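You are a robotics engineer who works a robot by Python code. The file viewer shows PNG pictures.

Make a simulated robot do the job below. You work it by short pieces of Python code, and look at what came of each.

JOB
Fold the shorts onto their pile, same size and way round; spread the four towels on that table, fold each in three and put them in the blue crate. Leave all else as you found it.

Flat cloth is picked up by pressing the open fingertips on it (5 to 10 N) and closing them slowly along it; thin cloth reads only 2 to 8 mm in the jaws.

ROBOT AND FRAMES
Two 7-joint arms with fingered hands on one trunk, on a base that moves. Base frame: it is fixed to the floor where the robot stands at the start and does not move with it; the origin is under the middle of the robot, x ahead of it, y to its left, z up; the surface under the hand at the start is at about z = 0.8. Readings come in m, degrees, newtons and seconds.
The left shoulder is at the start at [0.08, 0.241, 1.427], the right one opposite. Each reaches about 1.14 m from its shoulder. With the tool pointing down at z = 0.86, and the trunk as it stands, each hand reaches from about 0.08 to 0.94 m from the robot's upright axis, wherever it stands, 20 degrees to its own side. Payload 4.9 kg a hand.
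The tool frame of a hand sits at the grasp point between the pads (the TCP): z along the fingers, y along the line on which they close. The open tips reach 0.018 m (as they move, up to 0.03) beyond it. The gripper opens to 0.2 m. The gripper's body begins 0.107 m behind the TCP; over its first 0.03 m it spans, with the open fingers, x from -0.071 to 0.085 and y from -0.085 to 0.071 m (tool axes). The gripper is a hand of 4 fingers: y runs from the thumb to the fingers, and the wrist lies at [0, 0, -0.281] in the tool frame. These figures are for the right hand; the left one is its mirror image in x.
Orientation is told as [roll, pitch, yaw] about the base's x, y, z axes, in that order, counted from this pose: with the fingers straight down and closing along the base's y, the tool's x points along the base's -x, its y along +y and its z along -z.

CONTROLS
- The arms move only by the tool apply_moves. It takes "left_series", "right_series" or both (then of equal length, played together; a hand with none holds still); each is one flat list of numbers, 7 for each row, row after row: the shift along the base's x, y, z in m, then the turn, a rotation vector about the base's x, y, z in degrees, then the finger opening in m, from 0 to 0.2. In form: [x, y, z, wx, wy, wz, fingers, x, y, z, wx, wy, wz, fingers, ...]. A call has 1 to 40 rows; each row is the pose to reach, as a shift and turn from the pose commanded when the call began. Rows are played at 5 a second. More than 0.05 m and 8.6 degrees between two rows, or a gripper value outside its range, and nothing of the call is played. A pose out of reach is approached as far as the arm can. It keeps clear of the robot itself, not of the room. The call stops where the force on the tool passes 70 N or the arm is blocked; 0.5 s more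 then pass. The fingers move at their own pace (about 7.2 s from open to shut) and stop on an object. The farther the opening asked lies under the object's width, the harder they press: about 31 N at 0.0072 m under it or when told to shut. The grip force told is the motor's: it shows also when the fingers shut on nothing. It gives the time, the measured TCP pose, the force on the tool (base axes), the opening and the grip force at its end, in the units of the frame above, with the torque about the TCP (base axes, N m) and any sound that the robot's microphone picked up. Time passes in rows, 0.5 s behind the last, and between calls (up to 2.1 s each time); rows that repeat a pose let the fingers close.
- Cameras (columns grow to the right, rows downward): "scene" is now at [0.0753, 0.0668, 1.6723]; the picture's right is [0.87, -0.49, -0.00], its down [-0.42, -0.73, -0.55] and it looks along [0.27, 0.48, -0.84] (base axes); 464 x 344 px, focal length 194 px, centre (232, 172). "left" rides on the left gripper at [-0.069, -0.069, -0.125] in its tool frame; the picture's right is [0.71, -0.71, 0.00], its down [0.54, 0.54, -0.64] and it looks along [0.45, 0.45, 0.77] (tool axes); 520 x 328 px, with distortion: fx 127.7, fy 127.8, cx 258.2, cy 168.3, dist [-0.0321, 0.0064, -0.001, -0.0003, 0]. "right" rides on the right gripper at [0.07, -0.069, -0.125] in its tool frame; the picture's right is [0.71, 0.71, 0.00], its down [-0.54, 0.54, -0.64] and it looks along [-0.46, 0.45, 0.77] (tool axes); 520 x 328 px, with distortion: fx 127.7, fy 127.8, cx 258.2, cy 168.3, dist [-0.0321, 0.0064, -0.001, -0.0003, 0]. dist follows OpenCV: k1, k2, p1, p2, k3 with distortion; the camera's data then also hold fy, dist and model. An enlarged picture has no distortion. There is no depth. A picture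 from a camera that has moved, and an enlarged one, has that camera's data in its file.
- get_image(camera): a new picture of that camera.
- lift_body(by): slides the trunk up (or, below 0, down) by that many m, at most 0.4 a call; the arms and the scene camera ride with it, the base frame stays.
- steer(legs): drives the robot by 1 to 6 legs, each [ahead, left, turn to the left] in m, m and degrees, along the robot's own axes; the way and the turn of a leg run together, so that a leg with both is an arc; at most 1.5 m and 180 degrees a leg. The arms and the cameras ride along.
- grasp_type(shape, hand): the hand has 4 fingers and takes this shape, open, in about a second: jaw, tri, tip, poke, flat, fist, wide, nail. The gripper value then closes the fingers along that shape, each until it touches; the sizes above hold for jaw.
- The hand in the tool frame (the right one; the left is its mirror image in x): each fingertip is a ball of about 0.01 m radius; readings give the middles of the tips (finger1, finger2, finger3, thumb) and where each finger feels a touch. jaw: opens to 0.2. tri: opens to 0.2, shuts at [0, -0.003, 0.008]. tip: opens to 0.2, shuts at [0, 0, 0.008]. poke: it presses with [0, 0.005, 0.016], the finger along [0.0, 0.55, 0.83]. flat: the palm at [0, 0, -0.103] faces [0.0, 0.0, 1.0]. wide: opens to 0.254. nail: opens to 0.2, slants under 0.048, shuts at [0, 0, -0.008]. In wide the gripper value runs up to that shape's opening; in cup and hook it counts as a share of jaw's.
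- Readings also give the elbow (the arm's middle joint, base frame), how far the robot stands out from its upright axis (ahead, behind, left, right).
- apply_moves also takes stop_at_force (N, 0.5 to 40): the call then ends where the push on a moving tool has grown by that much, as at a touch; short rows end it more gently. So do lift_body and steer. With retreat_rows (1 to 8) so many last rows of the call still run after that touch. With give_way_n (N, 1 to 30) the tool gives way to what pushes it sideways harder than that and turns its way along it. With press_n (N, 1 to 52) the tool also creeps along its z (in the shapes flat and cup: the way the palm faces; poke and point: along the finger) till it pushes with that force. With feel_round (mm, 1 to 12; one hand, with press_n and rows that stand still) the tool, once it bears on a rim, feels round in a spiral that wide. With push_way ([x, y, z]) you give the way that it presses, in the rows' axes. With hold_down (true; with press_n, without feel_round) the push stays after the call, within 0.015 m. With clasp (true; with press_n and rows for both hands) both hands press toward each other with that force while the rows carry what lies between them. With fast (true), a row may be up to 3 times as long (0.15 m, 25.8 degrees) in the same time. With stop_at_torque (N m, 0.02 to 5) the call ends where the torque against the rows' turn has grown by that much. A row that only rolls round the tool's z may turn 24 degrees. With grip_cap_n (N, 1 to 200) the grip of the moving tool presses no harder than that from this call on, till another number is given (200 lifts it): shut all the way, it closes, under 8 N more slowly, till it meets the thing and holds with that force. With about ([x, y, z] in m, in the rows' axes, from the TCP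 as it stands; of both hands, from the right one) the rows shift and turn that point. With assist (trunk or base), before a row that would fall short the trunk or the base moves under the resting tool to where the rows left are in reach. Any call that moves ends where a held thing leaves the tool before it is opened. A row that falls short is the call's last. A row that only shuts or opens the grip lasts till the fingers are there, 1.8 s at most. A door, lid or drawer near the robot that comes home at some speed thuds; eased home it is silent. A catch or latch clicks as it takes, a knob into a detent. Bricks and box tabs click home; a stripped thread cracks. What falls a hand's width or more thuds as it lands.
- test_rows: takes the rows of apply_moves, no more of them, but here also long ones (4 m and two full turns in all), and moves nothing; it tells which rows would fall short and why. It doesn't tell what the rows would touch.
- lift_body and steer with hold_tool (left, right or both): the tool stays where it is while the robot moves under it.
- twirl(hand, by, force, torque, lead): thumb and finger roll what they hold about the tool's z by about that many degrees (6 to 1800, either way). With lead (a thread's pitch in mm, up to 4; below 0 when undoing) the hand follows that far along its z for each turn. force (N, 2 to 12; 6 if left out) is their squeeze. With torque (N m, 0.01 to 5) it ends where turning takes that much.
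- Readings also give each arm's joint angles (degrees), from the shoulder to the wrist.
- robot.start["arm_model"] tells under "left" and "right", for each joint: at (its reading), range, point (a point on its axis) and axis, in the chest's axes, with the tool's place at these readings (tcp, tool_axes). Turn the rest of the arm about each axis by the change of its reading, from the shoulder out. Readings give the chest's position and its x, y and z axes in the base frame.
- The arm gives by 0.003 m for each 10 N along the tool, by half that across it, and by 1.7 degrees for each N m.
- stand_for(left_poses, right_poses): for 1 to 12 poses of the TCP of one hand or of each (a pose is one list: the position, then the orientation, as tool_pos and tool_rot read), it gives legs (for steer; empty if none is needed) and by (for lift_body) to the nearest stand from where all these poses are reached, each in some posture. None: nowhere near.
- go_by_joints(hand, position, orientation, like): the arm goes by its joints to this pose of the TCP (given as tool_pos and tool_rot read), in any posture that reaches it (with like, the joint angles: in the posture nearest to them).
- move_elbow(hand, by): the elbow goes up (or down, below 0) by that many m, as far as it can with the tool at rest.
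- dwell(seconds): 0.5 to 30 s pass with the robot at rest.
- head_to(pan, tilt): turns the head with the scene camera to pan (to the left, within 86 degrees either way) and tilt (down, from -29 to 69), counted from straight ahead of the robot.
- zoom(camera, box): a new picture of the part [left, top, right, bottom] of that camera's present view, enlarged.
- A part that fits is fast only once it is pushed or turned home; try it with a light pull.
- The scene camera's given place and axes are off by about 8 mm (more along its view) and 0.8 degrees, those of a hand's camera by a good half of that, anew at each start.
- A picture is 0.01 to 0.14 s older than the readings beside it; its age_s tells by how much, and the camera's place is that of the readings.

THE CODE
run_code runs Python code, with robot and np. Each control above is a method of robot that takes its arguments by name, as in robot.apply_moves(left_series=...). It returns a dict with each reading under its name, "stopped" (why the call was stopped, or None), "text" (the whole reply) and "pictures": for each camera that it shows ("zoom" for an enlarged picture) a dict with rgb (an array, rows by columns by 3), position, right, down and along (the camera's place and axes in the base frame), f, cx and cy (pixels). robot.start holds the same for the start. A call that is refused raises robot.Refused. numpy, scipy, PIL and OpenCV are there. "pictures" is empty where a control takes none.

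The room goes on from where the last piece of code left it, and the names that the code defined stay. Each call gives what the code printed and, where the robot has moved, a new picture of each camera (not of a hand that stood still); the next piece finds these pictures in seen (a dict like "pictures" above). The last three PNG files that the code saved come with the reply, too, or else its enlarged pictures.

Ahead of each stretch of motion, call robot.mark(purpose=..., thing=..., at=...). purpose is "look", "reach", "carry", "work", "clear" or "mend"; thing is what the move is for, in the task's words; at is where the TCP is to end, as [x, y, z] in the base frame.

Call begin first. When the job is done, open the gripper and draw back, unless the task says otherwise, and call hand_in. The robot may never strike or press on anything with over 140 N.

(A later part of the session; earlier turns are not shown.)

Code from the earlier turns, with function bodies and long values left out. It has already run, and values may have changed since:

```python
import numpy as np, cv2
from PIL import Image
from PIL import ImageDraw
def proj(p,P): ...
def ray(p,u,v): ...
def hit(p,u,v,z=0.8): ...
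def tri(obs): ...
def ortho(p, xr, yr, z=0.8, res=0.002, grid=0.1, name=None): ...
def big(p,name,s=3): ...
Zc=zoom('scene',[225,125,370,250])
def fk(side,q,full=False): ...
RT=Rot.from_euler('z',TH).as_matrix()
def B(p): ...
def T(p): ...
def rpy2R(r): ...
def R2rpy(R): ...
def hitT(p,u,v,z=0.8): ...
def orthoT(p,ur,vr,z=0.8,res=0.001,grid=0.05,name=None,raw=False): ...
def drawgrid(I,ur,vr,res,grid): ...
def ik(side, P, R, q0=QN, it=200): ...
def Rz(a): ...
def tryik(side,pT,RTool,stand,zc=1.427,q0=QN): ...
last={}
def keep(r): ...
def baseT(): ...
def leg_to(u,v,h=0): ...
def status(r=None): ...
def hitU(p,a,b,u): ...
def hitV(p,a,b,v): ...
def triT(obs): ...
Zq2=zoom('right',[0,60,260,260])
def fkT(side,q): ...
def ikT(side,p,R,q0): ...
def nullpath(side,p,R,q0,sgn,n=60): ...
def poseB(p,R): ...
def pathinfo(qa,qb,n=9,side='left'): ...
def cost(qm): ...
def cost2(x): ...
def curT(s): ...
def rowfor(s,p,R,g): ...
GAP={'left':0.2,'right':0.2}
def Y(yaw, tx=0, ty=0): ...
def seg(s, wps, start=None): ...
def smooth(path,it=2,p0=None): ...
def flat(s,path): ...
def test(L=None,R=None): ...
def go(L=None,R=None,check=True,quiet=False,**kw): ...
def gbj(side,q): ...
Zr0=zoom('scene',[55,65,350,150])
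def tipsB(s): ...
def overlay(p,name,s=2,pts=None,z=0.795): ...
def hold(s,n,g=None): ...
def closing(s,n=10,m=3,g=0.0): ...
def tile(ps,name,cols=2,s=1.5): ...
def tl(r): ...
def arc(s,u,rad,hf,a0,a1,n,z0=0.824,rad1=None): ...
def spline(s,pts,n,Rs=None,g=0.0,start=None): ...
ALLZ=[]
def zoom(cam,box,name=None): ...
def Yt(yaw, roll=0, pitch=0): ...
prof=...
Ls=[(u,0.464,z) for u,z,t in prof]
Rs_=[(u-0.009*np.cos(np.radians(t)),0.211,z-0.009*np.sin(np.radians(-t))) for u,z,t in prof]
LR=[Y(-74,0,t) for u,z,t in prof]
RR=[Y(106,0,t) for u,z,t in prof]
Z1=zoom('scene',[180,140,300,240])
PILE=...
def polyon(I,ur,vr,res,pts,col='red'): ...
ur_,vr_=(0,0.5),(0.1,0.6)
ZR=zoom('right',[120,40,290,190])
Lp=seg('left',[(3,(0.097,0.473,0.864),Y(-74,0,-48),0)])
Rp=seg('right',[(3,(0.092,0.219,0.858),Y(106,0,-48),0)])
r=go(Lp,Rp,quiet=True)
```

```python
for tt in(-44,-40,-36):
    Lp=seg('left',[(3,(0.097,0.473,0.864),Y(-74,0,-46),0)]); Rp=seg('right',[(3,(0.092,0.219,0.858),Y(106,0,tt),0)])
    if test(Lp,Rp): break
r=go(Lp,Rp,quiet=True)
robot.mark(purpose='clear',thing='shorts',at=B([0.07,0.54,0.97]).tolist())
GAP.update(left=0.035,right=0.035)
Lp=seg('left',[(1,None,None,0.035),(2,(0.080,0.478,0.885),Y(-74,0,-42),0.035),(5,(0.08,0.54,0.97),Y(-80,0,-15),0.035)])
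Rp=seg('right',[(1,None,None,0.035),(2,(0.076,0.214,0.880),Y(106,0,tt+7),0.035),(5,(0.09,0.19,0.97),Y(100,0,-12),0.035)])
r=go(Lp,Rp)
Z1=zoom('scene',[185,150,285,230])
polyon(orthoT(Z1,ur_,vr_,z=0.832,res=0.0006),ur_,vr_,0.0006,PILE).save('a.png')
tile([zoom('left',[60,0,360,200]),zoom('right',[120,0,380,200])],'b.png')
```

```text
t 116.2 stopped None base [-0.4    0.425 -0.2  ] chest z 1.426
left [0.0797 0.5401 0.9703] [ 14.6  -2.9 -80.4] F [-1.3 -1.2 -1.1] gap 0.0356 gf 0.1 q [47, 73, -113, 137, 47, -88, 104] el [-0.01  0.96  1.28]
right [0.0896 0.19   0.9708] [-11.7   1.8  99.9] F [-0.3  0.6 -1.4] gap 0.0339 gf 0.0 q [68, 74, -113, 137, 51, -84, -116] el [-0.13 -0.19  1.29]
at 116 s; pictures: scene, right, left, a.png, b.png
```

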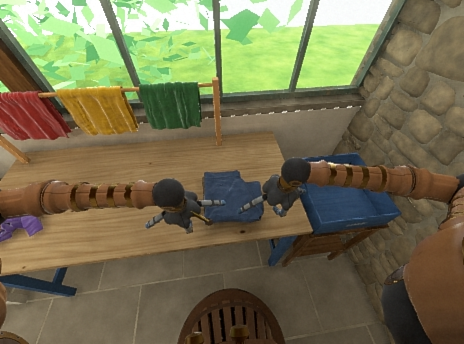

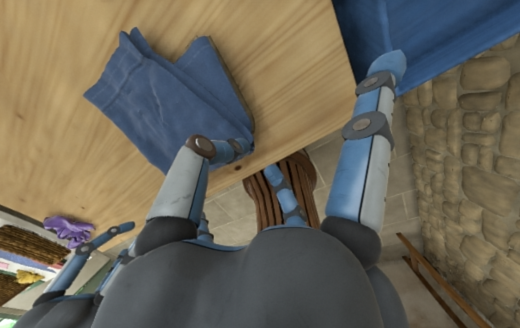

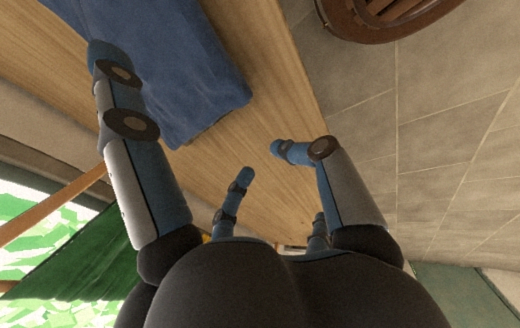

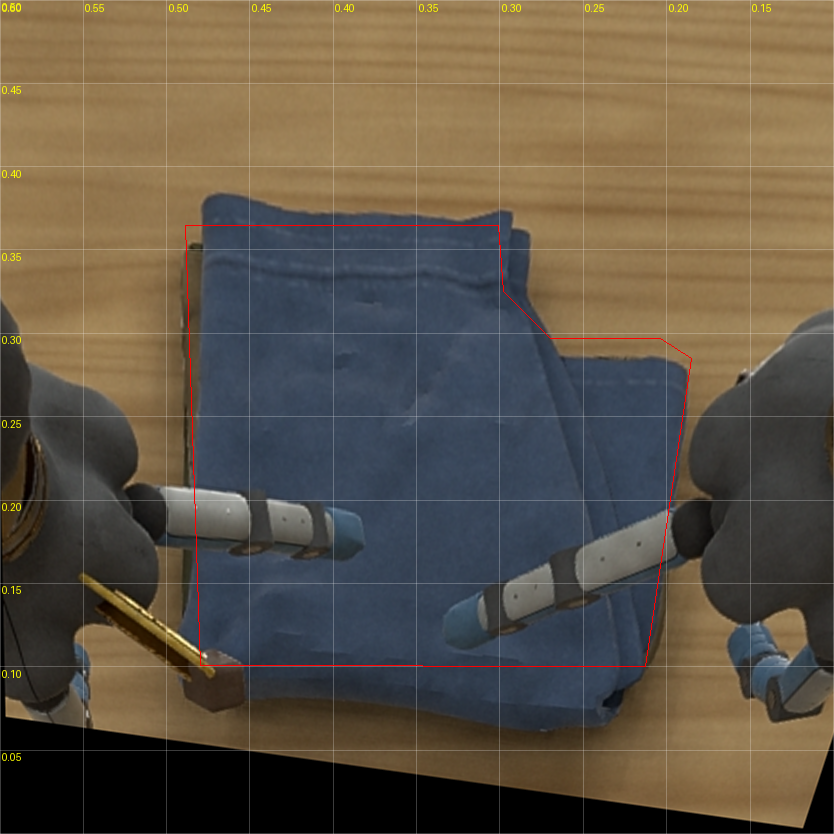

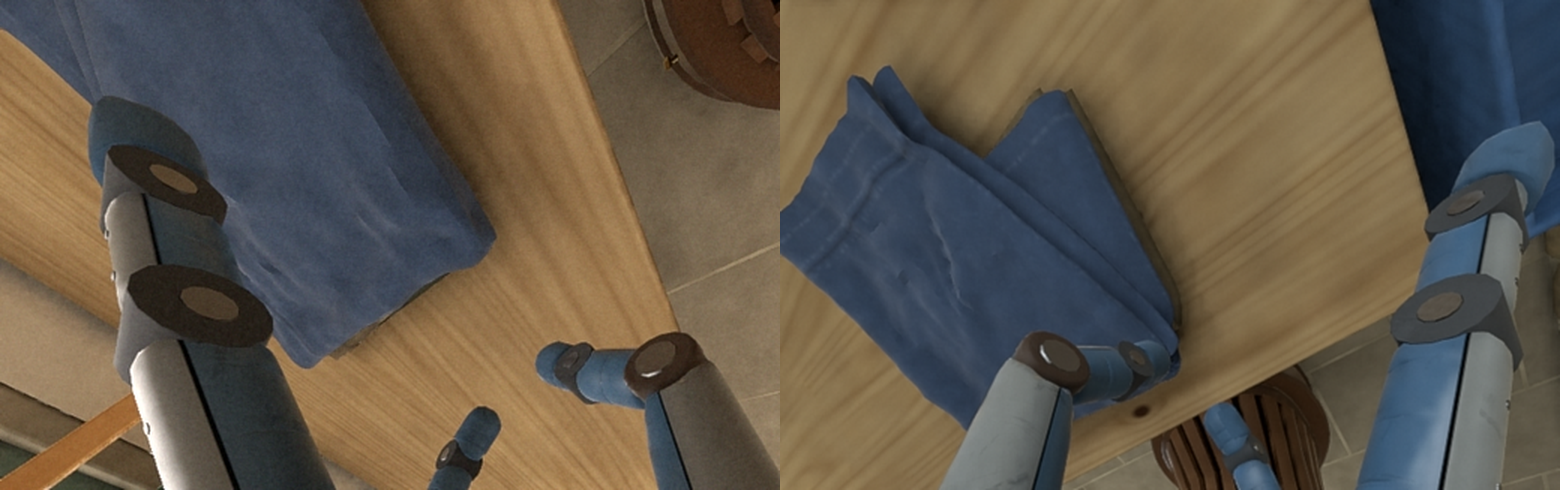

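```python
ZK=zoom('scene',[280,140,410,240]); big(ZK,'a.png',3)
ZT=zoom('scene',[0,70,230,150]); big(ZT,'b.png',3)
ZG=zoom('left',[0,140,150,310]); big(ZG,'c.png',2)
```

```text
at 116 s; pictures: a.png, b.png, c.png
```

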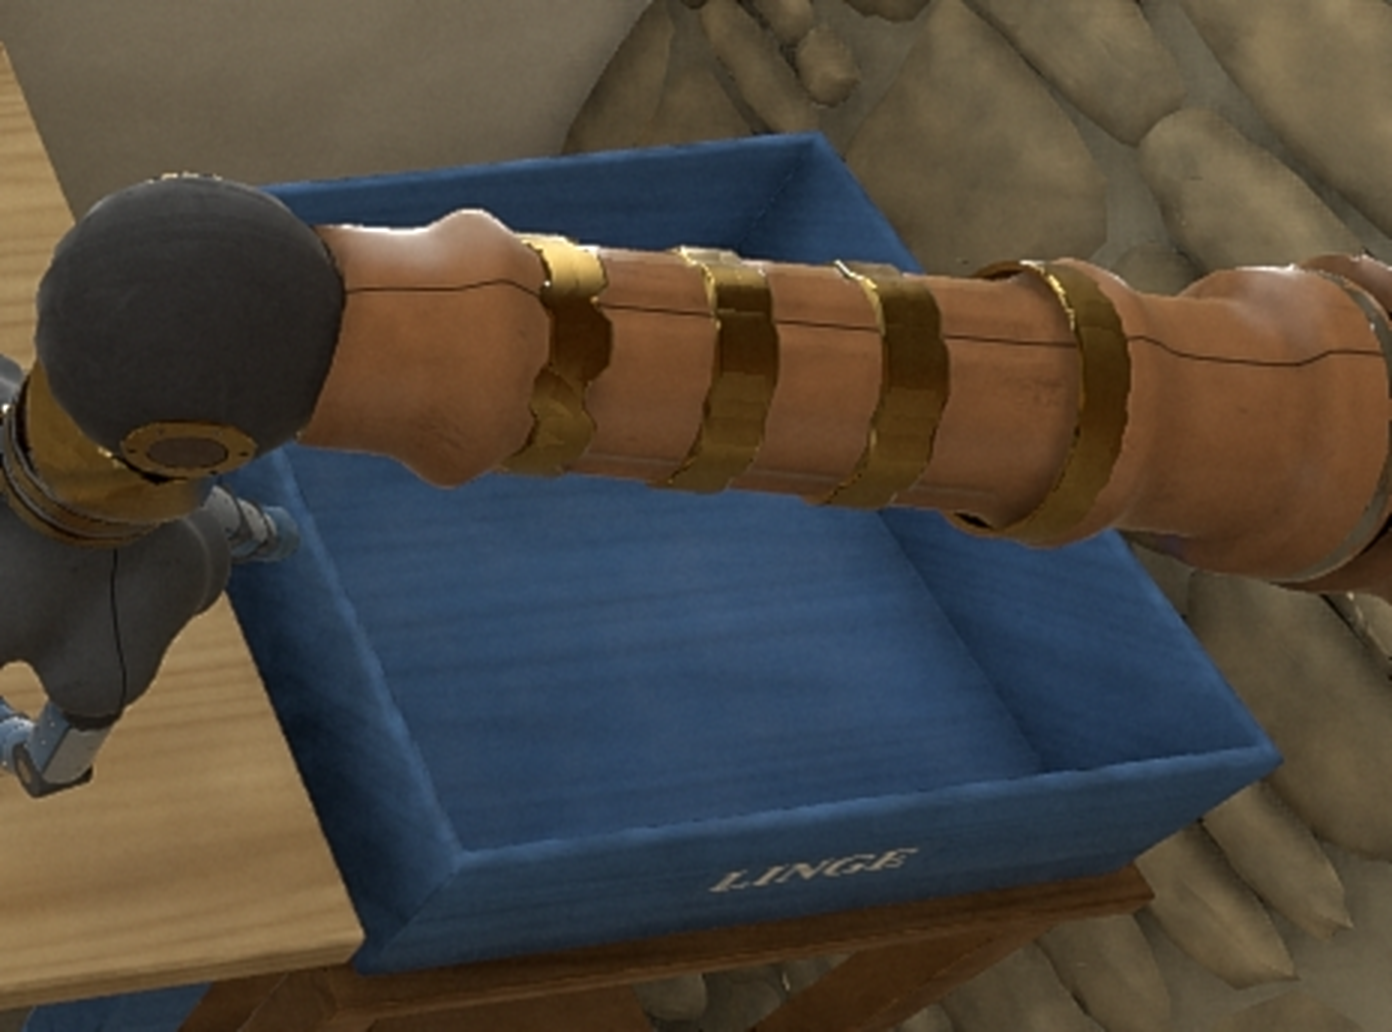

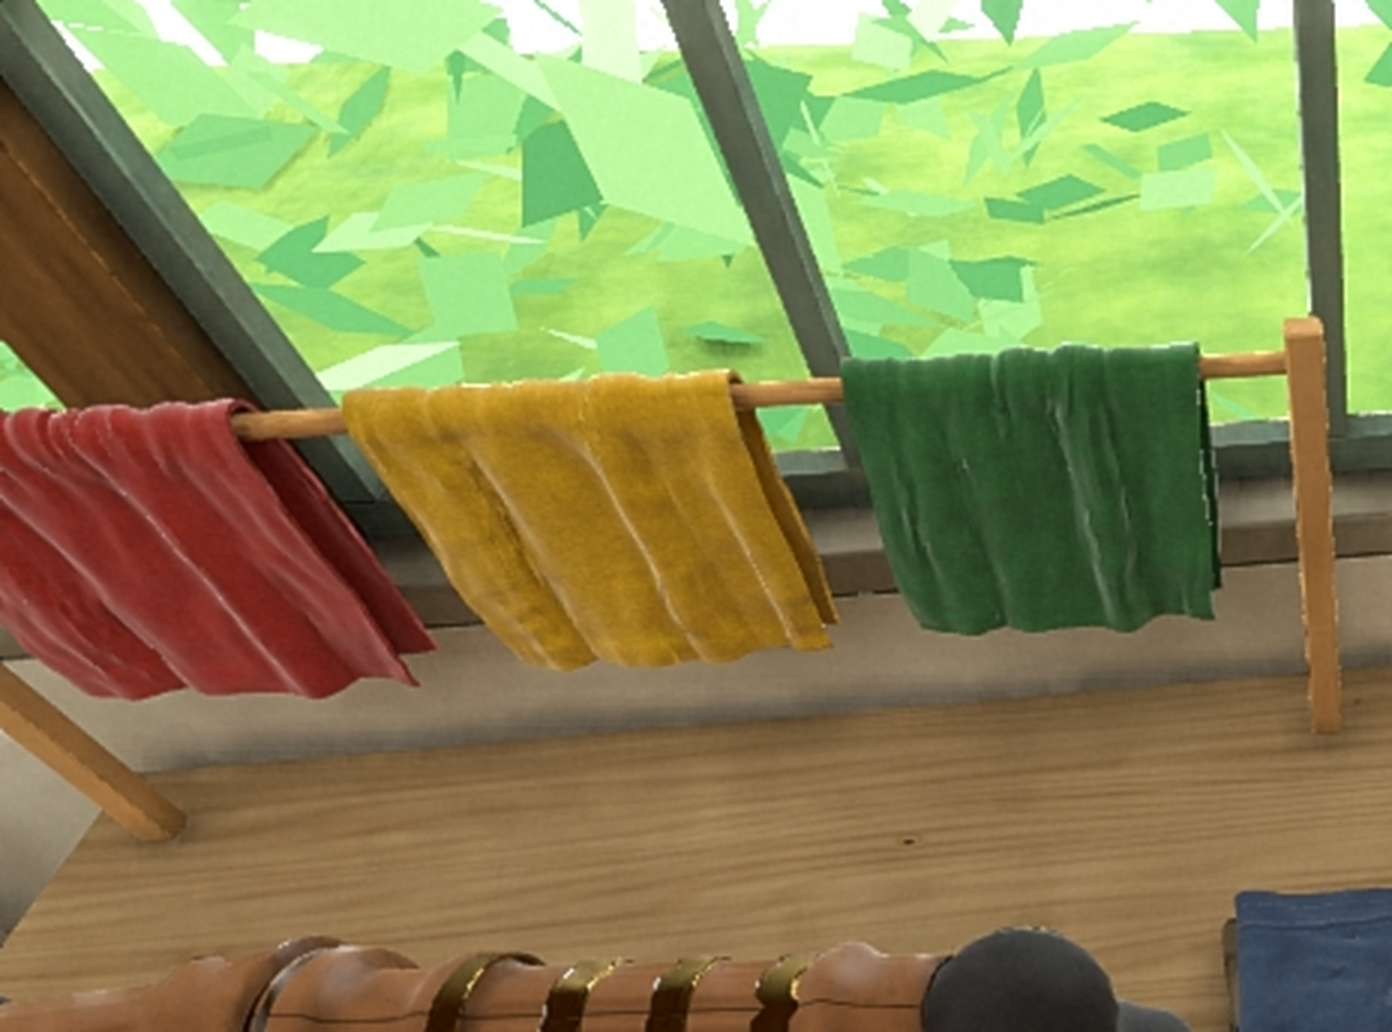

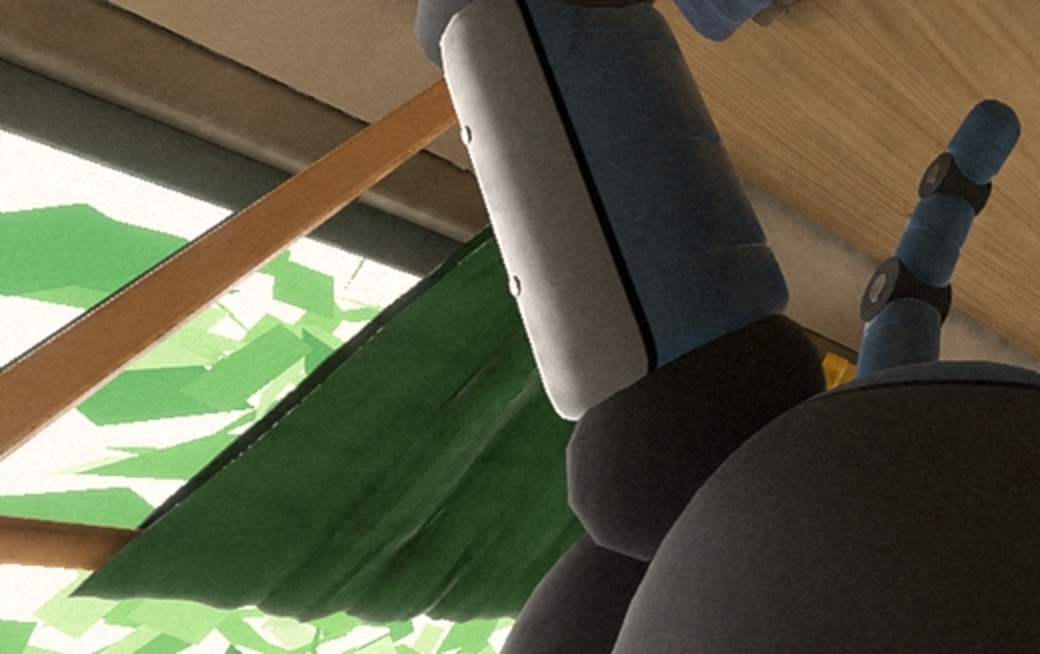

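```python
def t2(n,*o):
    X,e=triT([(p,a/s,b/s) for p,a,b,s in o]); print(n,X,e); return X
t2('crate rim NL',(ZK,458,868,3),(Zc,467,600,2))
t2('crate rim NR',(ZK,1283,760,3),(Zc,787,333,2))
t2('crate rim FR',(ZK,820,133,3),(Zc,458,58,2))
print('rim FL',hitT(Zc,153/2,245/2,0.79).round(3))
print('floor FR',hitV(Zc,434/2,137/2,-0.42).round(3),hitU(Zc,434/2,137/2,0.425).round(3))
print('floor right edge',hitV(ZK,1040/3,772/3,-0.42).round(3),hitV(ZK,880/3,515/3,-0.42).round(3))
print('outer bottom NR',hitU(ZK,1135/3,862/3,0.025).round(3))
for n,a,b in [('red FR',(418,686),(527,623)),('red BR',(437,650),(541,593)),('yel FR',(833,646),(850,621)),('yel BR',(836,622),(855,596)),('yel FL',(530,662),(607,610)),('gr FR',(1214,618),(1163,625)),('gr FL',(922,628),(922,610)),
   ('rail yelR',(738,395),(868,418)),('rail redR',(238,428),(480,416)),('rail post',(1287,363),(1330,423)),('post base R',(1326,733),None),('post base L',(165,840),(295,715))]:
    if b: t2(n,(ZT,*a,3),(Zr0,*b,3))
    else: print(n,hitT(ZT,a[0]/3,a[1]/3,0.802).round(3))
```

```text
crate rim NL [ 0.0162 -0.0477  0.8123] [0.002 0.002]
crate rim NR [ 0.0148 -0.461   0.8061] [0.0002 0.0002]
crate rim FR [ 0.4333 -0.4703  0.7948] [0.0001 0.0001]
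rim FL [ 0.437 -0.055  0.79 ]
floor FR [ 0.396 -0.42   0.731] [ 0.425 -0.474  0.662]
floor right edge [ 0.056 -0.42   0.719] [ 0.211 -0.42   0.723]
outer bottom NR [ 0.025 -0.5    0.649]
red FR [0.6014 1.1674 0.9714] [0.0012 0.0012]
red BR [0.6341 1.155  0.9839] [0.0004 0.0004]
yel FR [0.6054 0.8145 0.9712] [0.0014 0.0014]
yel BR [0.6259 0.8097 0.985 ] [0.0014 0.0014]
yel FL [0.628  1.085  0.9658] [0.0012 0.0012]
gr FR [0.6025 0.4711 0.9675] [0.0007 0.0007]
gr FL [0.6166 0.7357 0.9752] [0.0001 0.0001]
rail yelR [0.6234 0.8016 1.2007] [0.0012 0.0012]
rail redR [0.6135 1.1465 1.2081] [0.001 0.001]
rail post [0.6228 0.3833 1.196 ] [0.0006 0.0006]
post base R [0.607 0.375 0.802]
post base L [0.6069 1.5    0.8109] [0.0007 0.0007]
at 116 s; pictures: none, as the robot has not moved
```

```python
def margin(side,p,R,stand,zc):
    Rs=Rz(stand[2]); P=Rs.T@(np.array(p)-np.array([stand[0],stand[1],zc]))-np.array([0.005,0,0])
    best=None
    for q0_ in([30,75,-100,110,70,-80,0],[30,50,-110,110,30,-90,0],[30,90,-90,110,90,-60,0]):
        q,e,pts=ik(side,P,Rs.T@R,q0_)
        m=min(q[2]+147,147-q[3],q[3]-2,q[5]+115,124-q[1],107-abs(q[0]))
        sc=m-1000*e
        if best is None or sc>best[0]: best=(sc,q.round(0).astype(int).tolist(),round(e,3))
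    return best
poses=[('lay fold',0.40,0.83,0),('near pinch',0.17,0.82,0),('high',0.52,1.33,-45),('near end',0.045,0.825,0),('far pinch',0.505,0.82,0),('flip1 end',0.20,0.855,-60),('flip2 end',0.06,0.855,-45),('flip2 end30',0.06,0.85,-30)]
for ur0,zc in[(-0.33,1.427),(-0.37,1.30),(-0.39,1.25)]:
    print(ur0,zc)
    for n,u,z,t in poses: print('  ',n,margin('right',(u,0.72,z),Y(45,0,t),(ur0,0.85,0),zc))
print(margin('right',(0.623,0.835,1.23),Y(0),(-0.27,0.94,0),1.427),margin('right',(0.623,0.835,1.23),Y(0),(-0.24,0.94,0),1.30))
```

```text
-0.33 1.427
   lay fold (np.float64(41.11941258272287), [29, 69, -106, 75, 73, -71, -83], np.float64(0.0))
   near pinch (np.float64(24.926763247431353), [44, 70, -122, 113, 58, -71, -55], np.float64(0.0))
   high (np.float64(29.3873643150872), [39, 95, -81, 105, 55, -79, -67], np.float64(0.0))
   near end (np.float64(15.334039048576399), [47, 69, -132, 128, 47, -74, -40], np.float64(0.0))
   far pinch (np.float64(40.45014094897822), [13, 70, -102, 43, 85, -67, -103], np.float64(0.0))
   flip1 end (np.float64(-0.1443365476820649), [46, 61, -147, 122, -26, -91, -19], np.float64(0.0))
   flip2 end (np.float64(-33.00217614606512), [41, 61, -147, 135, -7, -102, -18], np.float64(0.033))
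   flip2 end30 (np.float64(0.4236917444169713), [40, 70, -147, 137, 6, -89, -13], np.float64(0.0))
-0.37 1.3
   lay fold (np.float64(39.63347164813479), [27, 84, -107, 77, 88, -72, -84], np.float64(0.0))
   near pinch (np.float64(29.06007051597985), [42, 82, -113, 118, 72, -74, -55], np.float64(0.0))
   high (np.float64(24.096153319913245), [33, 100, -71, 91, 62, -84, -79], np.float64(0.0))
   near end (np.float64(11.637608821551728), [45, 82, -119, 135, 64, -76, -40], np.float64(0.0))
   far pinch (np.float64(40.9879317557637), [13, 80, -103, 44, 92, -74, -103], np.float64(0.0))
   flip1 end (np.float64(6.374829640008427), [34, 81, -141, 135, -7, -97, -10], np.float64(0.0))
   flip2 end (np.float64(-13.036299682793604), [34, 76, -142, 147, 2, -106, -10], np.float64(0.013))
   flip2 end30 (np.float64(-8.285688460569869), [43, 78, -129, 147, 23, -93, -22], np.float64(0.008))
-0.39 1.25
   lay fold (np.float64(37.751581896439156), [26, 86, -104, 75, 90, -76, -86], np.float64(0.0))
   near pinch (np.float64(29.27675462924156), [43, 85, -107, 118, 77, -78, -58], np.float64(0.0))
   high (np.float64(21.518247387691414), [30, 102, -69, 83, 64, -85, -84], np.float64(0.0))
   near end (np.float64(11.067677153411298), [43, 92, -115, 136, 73, -71, -40], np.float64(0.0))
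   far pinch (np.float64(37.16559043178414), [11, 82, -101, 40, 94, -78, -106], np.float64(0.0))
   flip1 end (np.float64(8.974377342523947), [37, 85, -134, 138, -2, -95, -13], np.float64(0.0))
   flip2 end (np.float64(-37.31944093957814), [35, 77, -132, 147, 10, -106, -16], np.float64(0.037))
   flip2 end30 (np.float64(-21.284212546472425), [44, 79, -119, 147, 34, -94, -27], np.float64(0.021))
(np.float64(22.87401138730643), [11, 98, -96, 43, 100, -92, -58], np.float64(0.0)) (np.float64(14.77239299790011), [13, 107, -92, 46, 104, -100, -56], np.float64(0.0))
at 116 s; pictures: none, as the robot has not moved
```

```python
for n,(a,b) in dict(gL=(959,410),gR=(1259,413),yL=(567,405),yR=(868,408),rL=(174,402),rR=(478,405)).items(): print(n,hitU(Zr0,a/3,b/3,0.615).round(3))
robot.mark(purpose='reach',thing='green towel',at=B([0.60,0.49,1.27]).tolist())
for h in('left','right'): keep(robot.grasp_type(shape='jaw',hand=h))
GAP.update(left=0.2,right=0.2)
r=robot.steer(legs=[leg_to(-0.345,0.68)]); keep(r)
r=robot.head_to(pan=0,tilt=50); status(r)
```

```text
gL [0.615 0.722 1.212]
gR [0.615 0.455 1.21 ]
yL [0.615 1.068 1.217]
yR [0.615 0.802 1.214]
rL [0.615 1.412 1.219]
rR [0.615 1.146 1.217]
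t 121.7 stopped None base [-0.347  0.678  0.4  ] chest z 1.426
left [0.1341 0.7957 0.97  ] [ 14.7  -2.6 -79.7] F [-1.1  1.1 -0.6] gap 0.1994 gf 0.0 q [47, 73, -113, 137, 47, -88, 105] el [0.04 1.21 1.28]
right [0.1478 0.4449 0.9706] [-11.7   2.  100.5] F [ 1.3  0.9 -0.6] gap 0.1999 gf 0.0 q [68, 74, -113, 137, 51, -84, -116] el [-0.06  0.06  1.29]
at 122 s; pictures: scene, right, left
```

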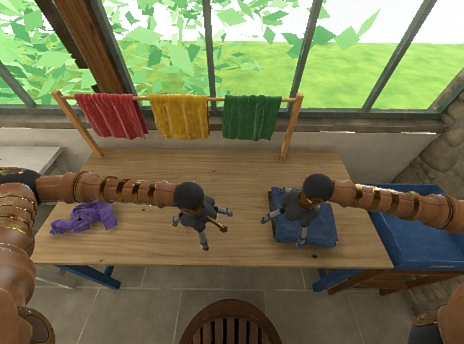

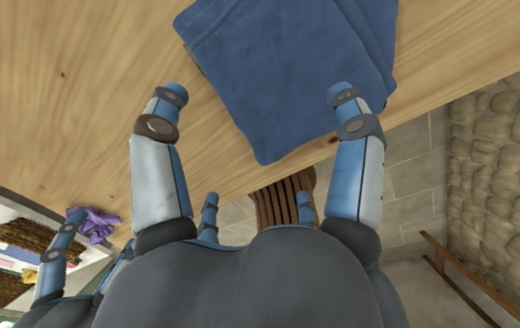

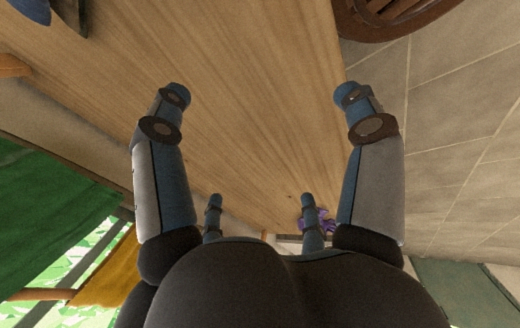

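```python
TILT=-30; DT=Y(0,0,TILT)[:,2]; print(DT)
CR=np.array([0.607,0,1.226])
def crest(v,back=0.0): return CR+np.array([0,v,0])-DT*back
robot.mark(purpose='reach',thing='green towel',at=B(crest(0.482)).tolist())
GAP.update(left=0.04,right=0.04)
Lp=spline('left',[(0.27,0.77,1.12),(0.45,0.73,1.27),crest(0.698,0.045)],27,Rs=[Y(-115,0,-20),Y(-150,0,-28),Y(180,0,TILT)],g=0.04)
Rp=spline('right',[(0.27,0.445,1.12),(0.45,0.46,1.27),crest(0.482,0.045)],27,Rs=[Y(65,0,-20),Y(30,0,-28),Y(0,0,TILT)],g=0.04)
r=go(Lp,Rp); tl(r)
def ov2(p,s=2,rail=True,pts=None):
    I=Image.fromarray(p['rgb']).resize((int(p['rgb'].shape[1]*s),int(p['rgb'].shape[0]*s)),Image.LANCZOS); D=ImageDraw.Draw(I)
    def dots(P,col,r=3):
        for uv in proj(p,np.array(P))*s:
            if np.isfinite(uv).all(): D.ellipse([uv[0]-r,uv[1]-r,uv[0]+r,uv[1]+r],outline=col)
    for h in('left','right'): dots(tipsB(h),'red')
    if rail: dots([B((0.622,v,1.2)) for v in np.arange(0.36,1.52,0.02)],'cyan',2)
    if pts is not None: dots([B(q) for q in pts],'yellow')
    return I
ZL=zoom('left',[130,40,400,230]); ZR=zoom('right',[120,40,390,230]); ov2(ZL).save('a.png'); ov2(ZR).save('b.png')
```

```text
[ 0.5        0.        -0.8660254]
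t 128.3 stopped None base [-0.347  0.678  0.4  ] chest z 1.4257
left [0.5855 0.6982 1.2646] [1.000e-01 2.990e+01 1.799e+02] F [-2.9  2.  -0.8] gap 0.0398 gf 0.0 q [17, 101, -94, 73, 76, -72, -31] el [0.16 1.01 1.51]
right [0.5851 0.4827 1.2647] [  0.1 -29.9  -0.3] F [1.1 0.7 1.2] gap 0.0403 gf 0.1 q [32, 80, -66, 82, 55, -90, -49] el [0.13 0.24 1.37]
['left_fingertips: [[-0.0301, 0.0005, 0.0079], [-0.0004, 0.0297, 0.0084], [0.0295, 0.0001, 0.0074], [0.0, -0.0297, 0.0077]]', 'right_fingertips: [[0.0303, 0.0004, 0.008], [0.0005, 0.0286, 0.0083], [-0.0297, 0.0007, 0.0077], [0.0001, -0.0297, 0.0086]]']
at 128 s; pictures: scene, right, left, a.png, b.png
```

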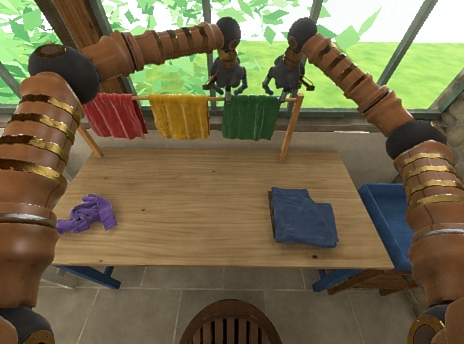

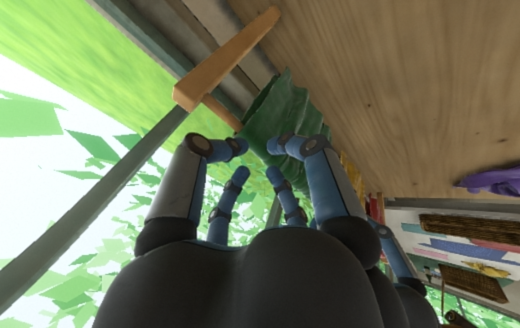

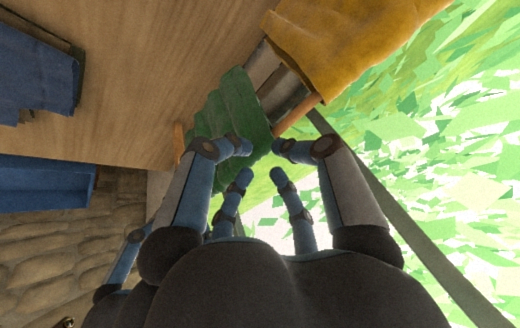

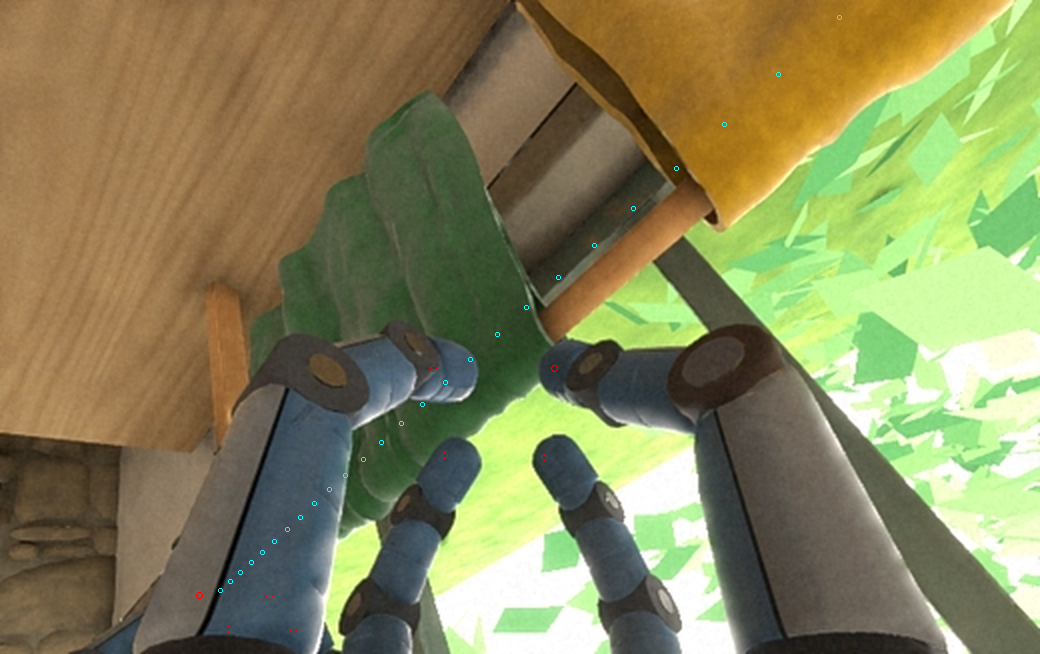

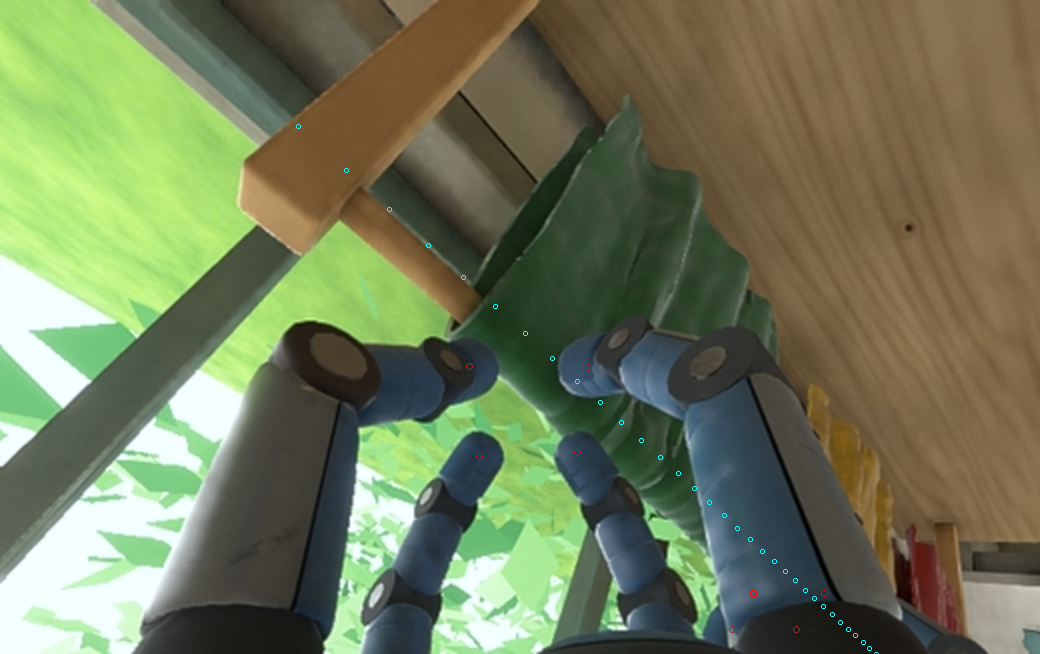

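```python
obs=[(ZL,690,197),(ZL,562,320),(ZR,350,205),(ZR,468,303),(ZG,10,538),(ZG,120,547),(Zq2,365,577),(Zq2,470,598)]
A=[];b=[]
for p,x,y in obs:
    d=RT.T@ray(p,x/2,y/2); o=T(p['position']); n=np.array([d[2],-d[0]]); n/=np.linalg.norm(n); A.append(n); b.append(n@o[[0,2]])
A=np.array(A);b=np.array(b); sol=np.linalg.lstsq(A,b,rcond=None)[0]; print(sol,(A@sol-b).round(4),A.round(2))
def hitRail(p,x,y):
    d=RT.T@ray(p,x,y); o=T(p['position']); t=((sol-o[[0,2]])@d[[0,2]])/(d[[0,2]]@d[[0,2]]); return (o+t*d).round(4)
print(hitRail(ZL,548/2,328/2),hitRail(ZR,476/2,308/2),hitRail(ZL,703/2,190/2),hitRail(ZR,345/2,202/2))
print('dia',np.linalg.norm(hitRail(ZL,610/2,253/2)-hitRail(ZL,635/2,278/2)))
print('cloth top',hitRail(ZL,722/2,230/2),hitRail(ZR,448/2,335/2))
```

```text
[0.64004273 1.19934493] [ 0.0013  0.0053 -0.0013 -0.0034  0.0009  0.0005 -0.0008 -0.0023] [[-0.61 -0.79]
 [-0.6  -0.8 ]
 [-0.62 -0.79]
 [-0.63 -0.78]
 [ 0.19 -0.98]
 [ 0.19 -0.98]
 [-0.24 -0.97]
 [-0.25 -0.97]]
[0.6423 0.7185 1.2023] [0.6374 0.4557 1.1961] [0.6417 0.8055 1.2015] [0.6395 0.3838 1.1986]
dia 0.01651241956831284
cloth top [0.6514 0.8024 1.2169] [0.6488 0.4531 1.2123]
at 128 s; pictures: none, as the robot has not moved
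```

```python
CR=np.array([0.624,0,1.225])
def tipcheck(): 
    for h in('left','right'): print(h,np.round(last[h+'_fingertips'],3).tolist())
r=go(spline('left',[crest(0.696,0.022),crest(0.696,0.006)],5,Rs=[Y(180,0,TILT)]*2,g=0.04),spline('right',[crest(0.479,0.022),crest(0.479,0.006)],5,Rs=[Y(0,0,TILT)]*2,g=0.04),quiet=True)
r=go(hold('left',5),hold('right',5),press_n=5); print([l for l in r['text'].split('\n') if 'touch' in l or 'feel' in l or 'mean' in l]); tipcheck()
tile([zoom(h,[190,90,330,200]) for h in('left','right')],'a.png')
```

```text
t 132.0 stopped None base [-0.347  0.678  0.4  ] chest z 1.4259
left [0.6214 0.6956 1.2274] [  0.2  29.9 180. ] F [-1.8 -0.1  2. ] gap 0.0392 gf 0.0 q [13, 98, -96, 63, 76, -69, -36] el [0.17 0.98 1.48]
right [0.6226 0.4791 1.2276] [  0.3 -30.2   0.2] F [-0.4 -0.   5.4] gap 0.0389 gf 0.0 q [29, 79, -67, 73, 53, -84, -53] el [0.14 0.26 1.36]
['left_mean force: [-1.82, -0.61, 0.71]', 'right_mean force: [0.14, 0.43, 3.19]']
left [[-0.03, 0.0, 0.008], [0.001, 0.03, 0.008], [0.03, 0.0, 0.007], [0.0, -0.03, 0.008]]
right [[0.03, 0.0, 0.008], [0.0, 0.029, 0.008], [-0.03, 0.001, 0.008], [0.0, -0.029, 0.009]]
at 132 s; pictures: scene, right, left, a.png
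```

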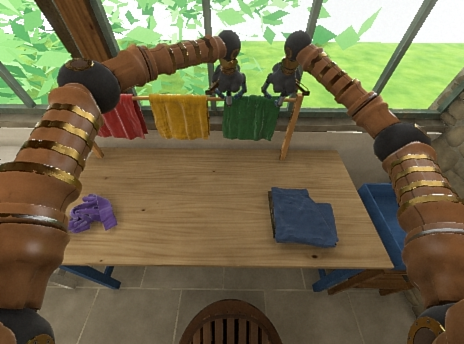

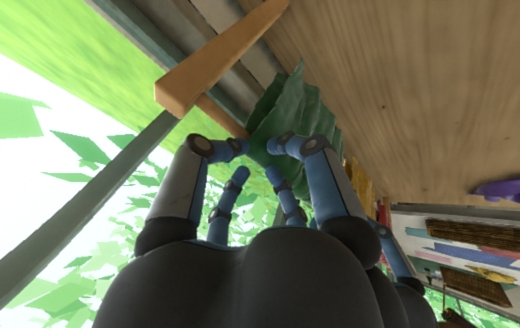

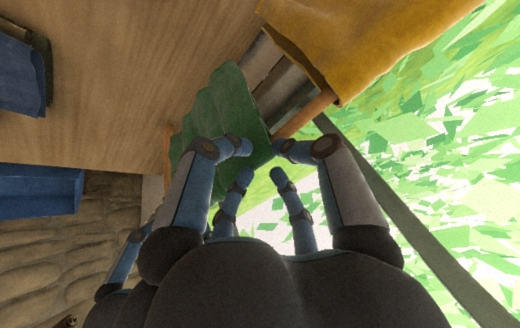

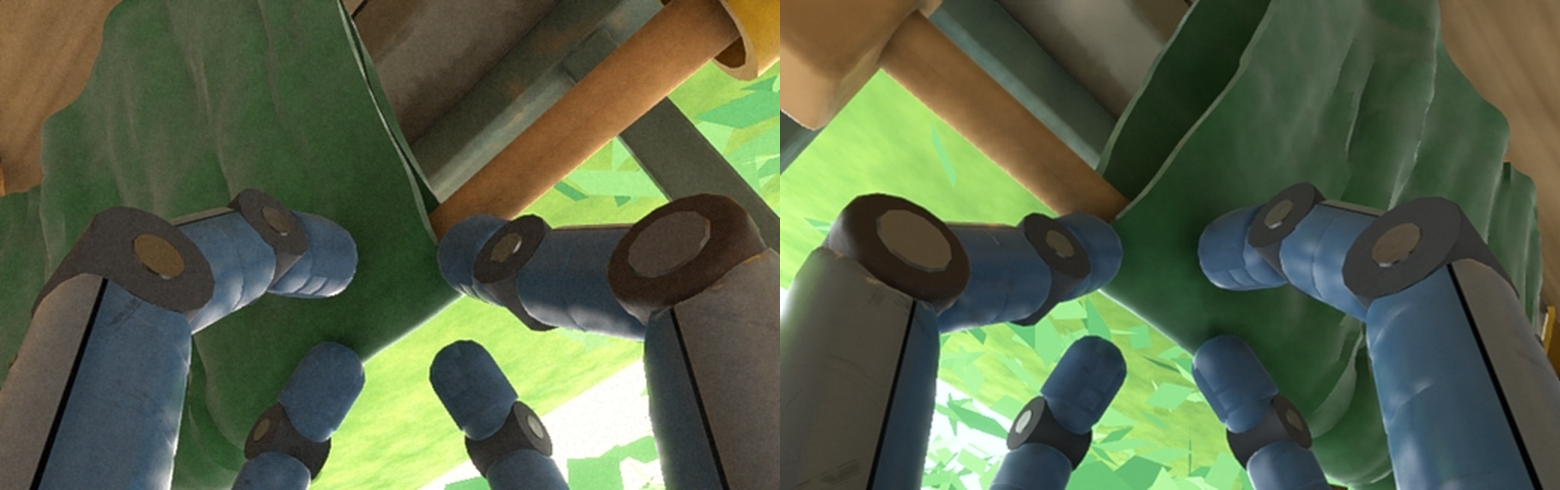

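```python
def shutrows(s,pre=2,n=2): return seg(s,[(pre,None,None,None)]+[(1,None,None,0.0)]*n) if pre else seg(s,[(1,None,None,0.0)]*n)
r=go(shutrows('left'),shutrows('right'),press_n=5); tipcheck()
za=[zoom(h,[190,90,330,200]) for h in('left','right')]
if not last['stopped']:
    robot.mark(purpose='carry',thing='green towel',at=B(crest(0.479,0.05)).tolist())
    r=go(seg('left',[(4,crest(0.698,0.05),None,0)]),seg('right',[(4,crest(0.477,0.05),None,0)])); tipcheck()
tile(za+[zoom(h,[160,60,360,220]) for h in('left','right')],'a.png')
```

```text
t 135.8 stopped None base [-0.347  0.678  0.4  ] chest z 1.4258
left [0.622  0.6962 1.2275] [1.00e-01 2.99e+01 1.80e+02] F [-3.6  0.7  3.7] gap 0.0 gf 30.7 q [13, 98, -96, 63, 76, -69, -36] el [0.17 0.98 1.48]
right [0.6213 0.4787 1.2302] [  0.2 -30.1   0.2] F [-2.3  0.4  5.2] gap 0.0 gf 31.1 q [29, 79, -67, 74, 53, -84, -53] el [0.14 0.26 1.36]
left [[-0.008, 0.002, 0.008], [-0.0, 0.011, 0.005], [0.008, 0.003, 0.009], [-0.0, -0.006, 0.008]]
right [[0.009, 0.003, 0.011], [-0.002, 0.012, 0.006], [-0.009, 0.002, 0.013], [-0.001, -0.006, 0.01]]
t 137.5 stopped None base [-0.347  0.678  0.4  ] chest z 1.4258
left [0.6002 0.6975 1.2658] [1.00e-01 2.99e+01 1.80e+02] F [-1.8  1.4 -1.9] gap 0.0 gf 16.8 q [15, 100, -93, 69, 76, -72, -34] el [0.17 1.   1.5 ]
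right [0.5994 0.4775 1.2661] [  0.2 -30.1   0.2] F [3.3 0.3 0.2] gap 0.0 gf 7.6 q [31, 80, -65, 79, 55, -89, -51] el [0.14 0.24 1.37]
left [[-0.008, 0.002, 0.008], [-0.0, 0.011, 0.005], [0.008, 0.003, 0.009], [-0.0, -0.006, 0.008]]
right [[0.009, 0.003, 0.01], [-0.003, 0.01, 0.005], [-0.011, 0.001, 0.011], [0.0, -0.007, 0.008]]
at 138 s; pictures: scene, right, left, a.png
```

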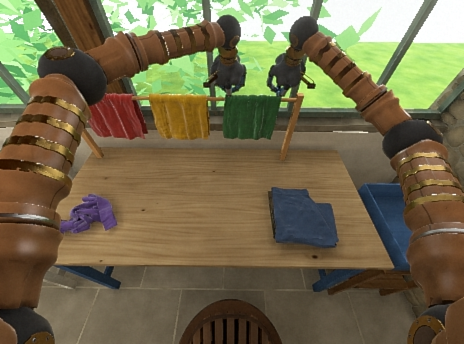

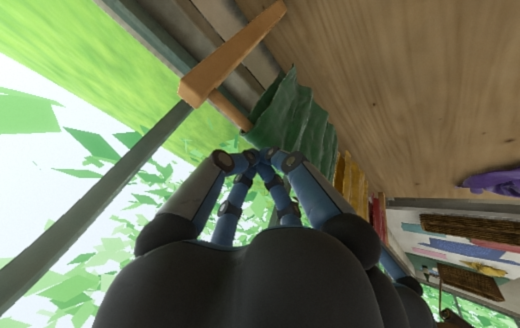

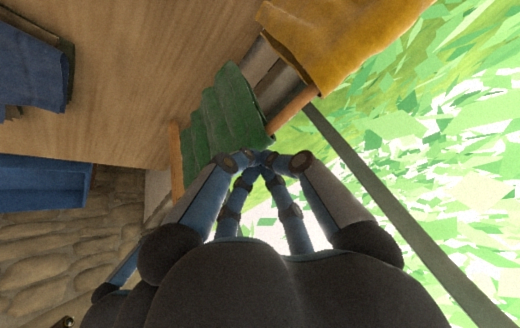

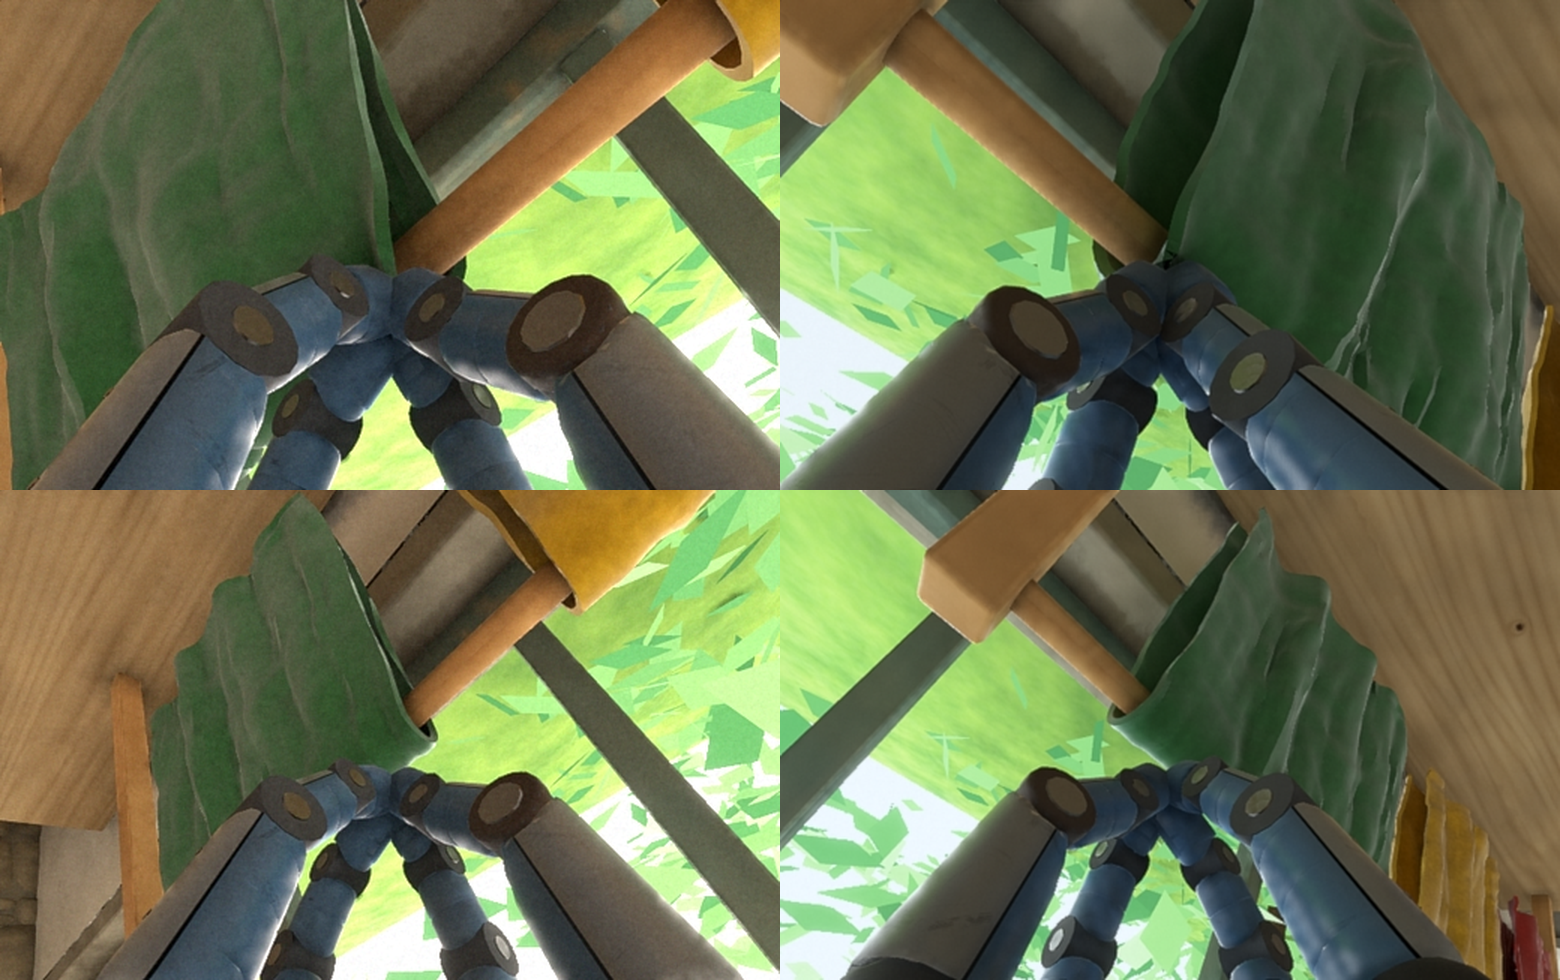

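```python
zl,zr=ALLZ[-2],ALLZ[-1]
eL=hitRail(zl,412/1.5,(705-490)/1.5); eR=hitRail(zr,(1145-780)/1.5,(703-490)/1.5); print(eL,eR)
vl,vr=eL[1]-0.033,eR[1]+0.033
robot.mark(purpose='mend',thing='green towel',at=B(crest(vr)).tolist())
GAP.update(left=0.045,right=0.045)
RL45=Y(-135,0,TILT); RR45=Y(-45,0,TILT)
Lp=seg('left',[(7,crest(vl,0.035),RL45,0.045),(4,crest(vl,-0.004),None,0.045)]); Rp=seg('right',[(7,crest(vr,0.035),RR45,0.045),(4,crest(vr,-0.004),None,0.045)])
r=go(Lp,Rp); tipcheck()
tile([zoom(h,[180,80,340,210]) for h in('left','right')],'a.png')
```

```text
[0.6405 0.7178 1.1999] [0.637  0.4612 1.196 ]
t 141.2 stopped None base [-0.347  0.678  0.4  ] chest z 1.4262
left [0.6259 0.6855 1.2225] [  22.    20.7 -130.8] F [-1.9  1.8 -0.6] gap 0.0476 gf 0.0 q [11, 95, -92, 61, 72, -72, 8] el [0.18 0.97 1.46]
right [0.626  0.4937 1.2215] [ 22.  -20.6 -48.9] F [ 3.2 -0.6  1. ] gap 0.0454 gf 0.0 q [25, 74, -59, 72, 46, -88, -11] el [0.15 0.29 1.33]
left [[-0.034, -0.0, 0.009], [0.0, 0.032, 0.007], [0.032, -0.001, 0.008], [0.0, -0.033, 0.008]]
right [[0.033, 0.0, 0.009], [0.0, 0.032, 0.009], [-0.032, -0.0, 0.009], [-0.0, -0.033, 0.008]]
at 142 s; pictures: scene, right, left, a.png
```

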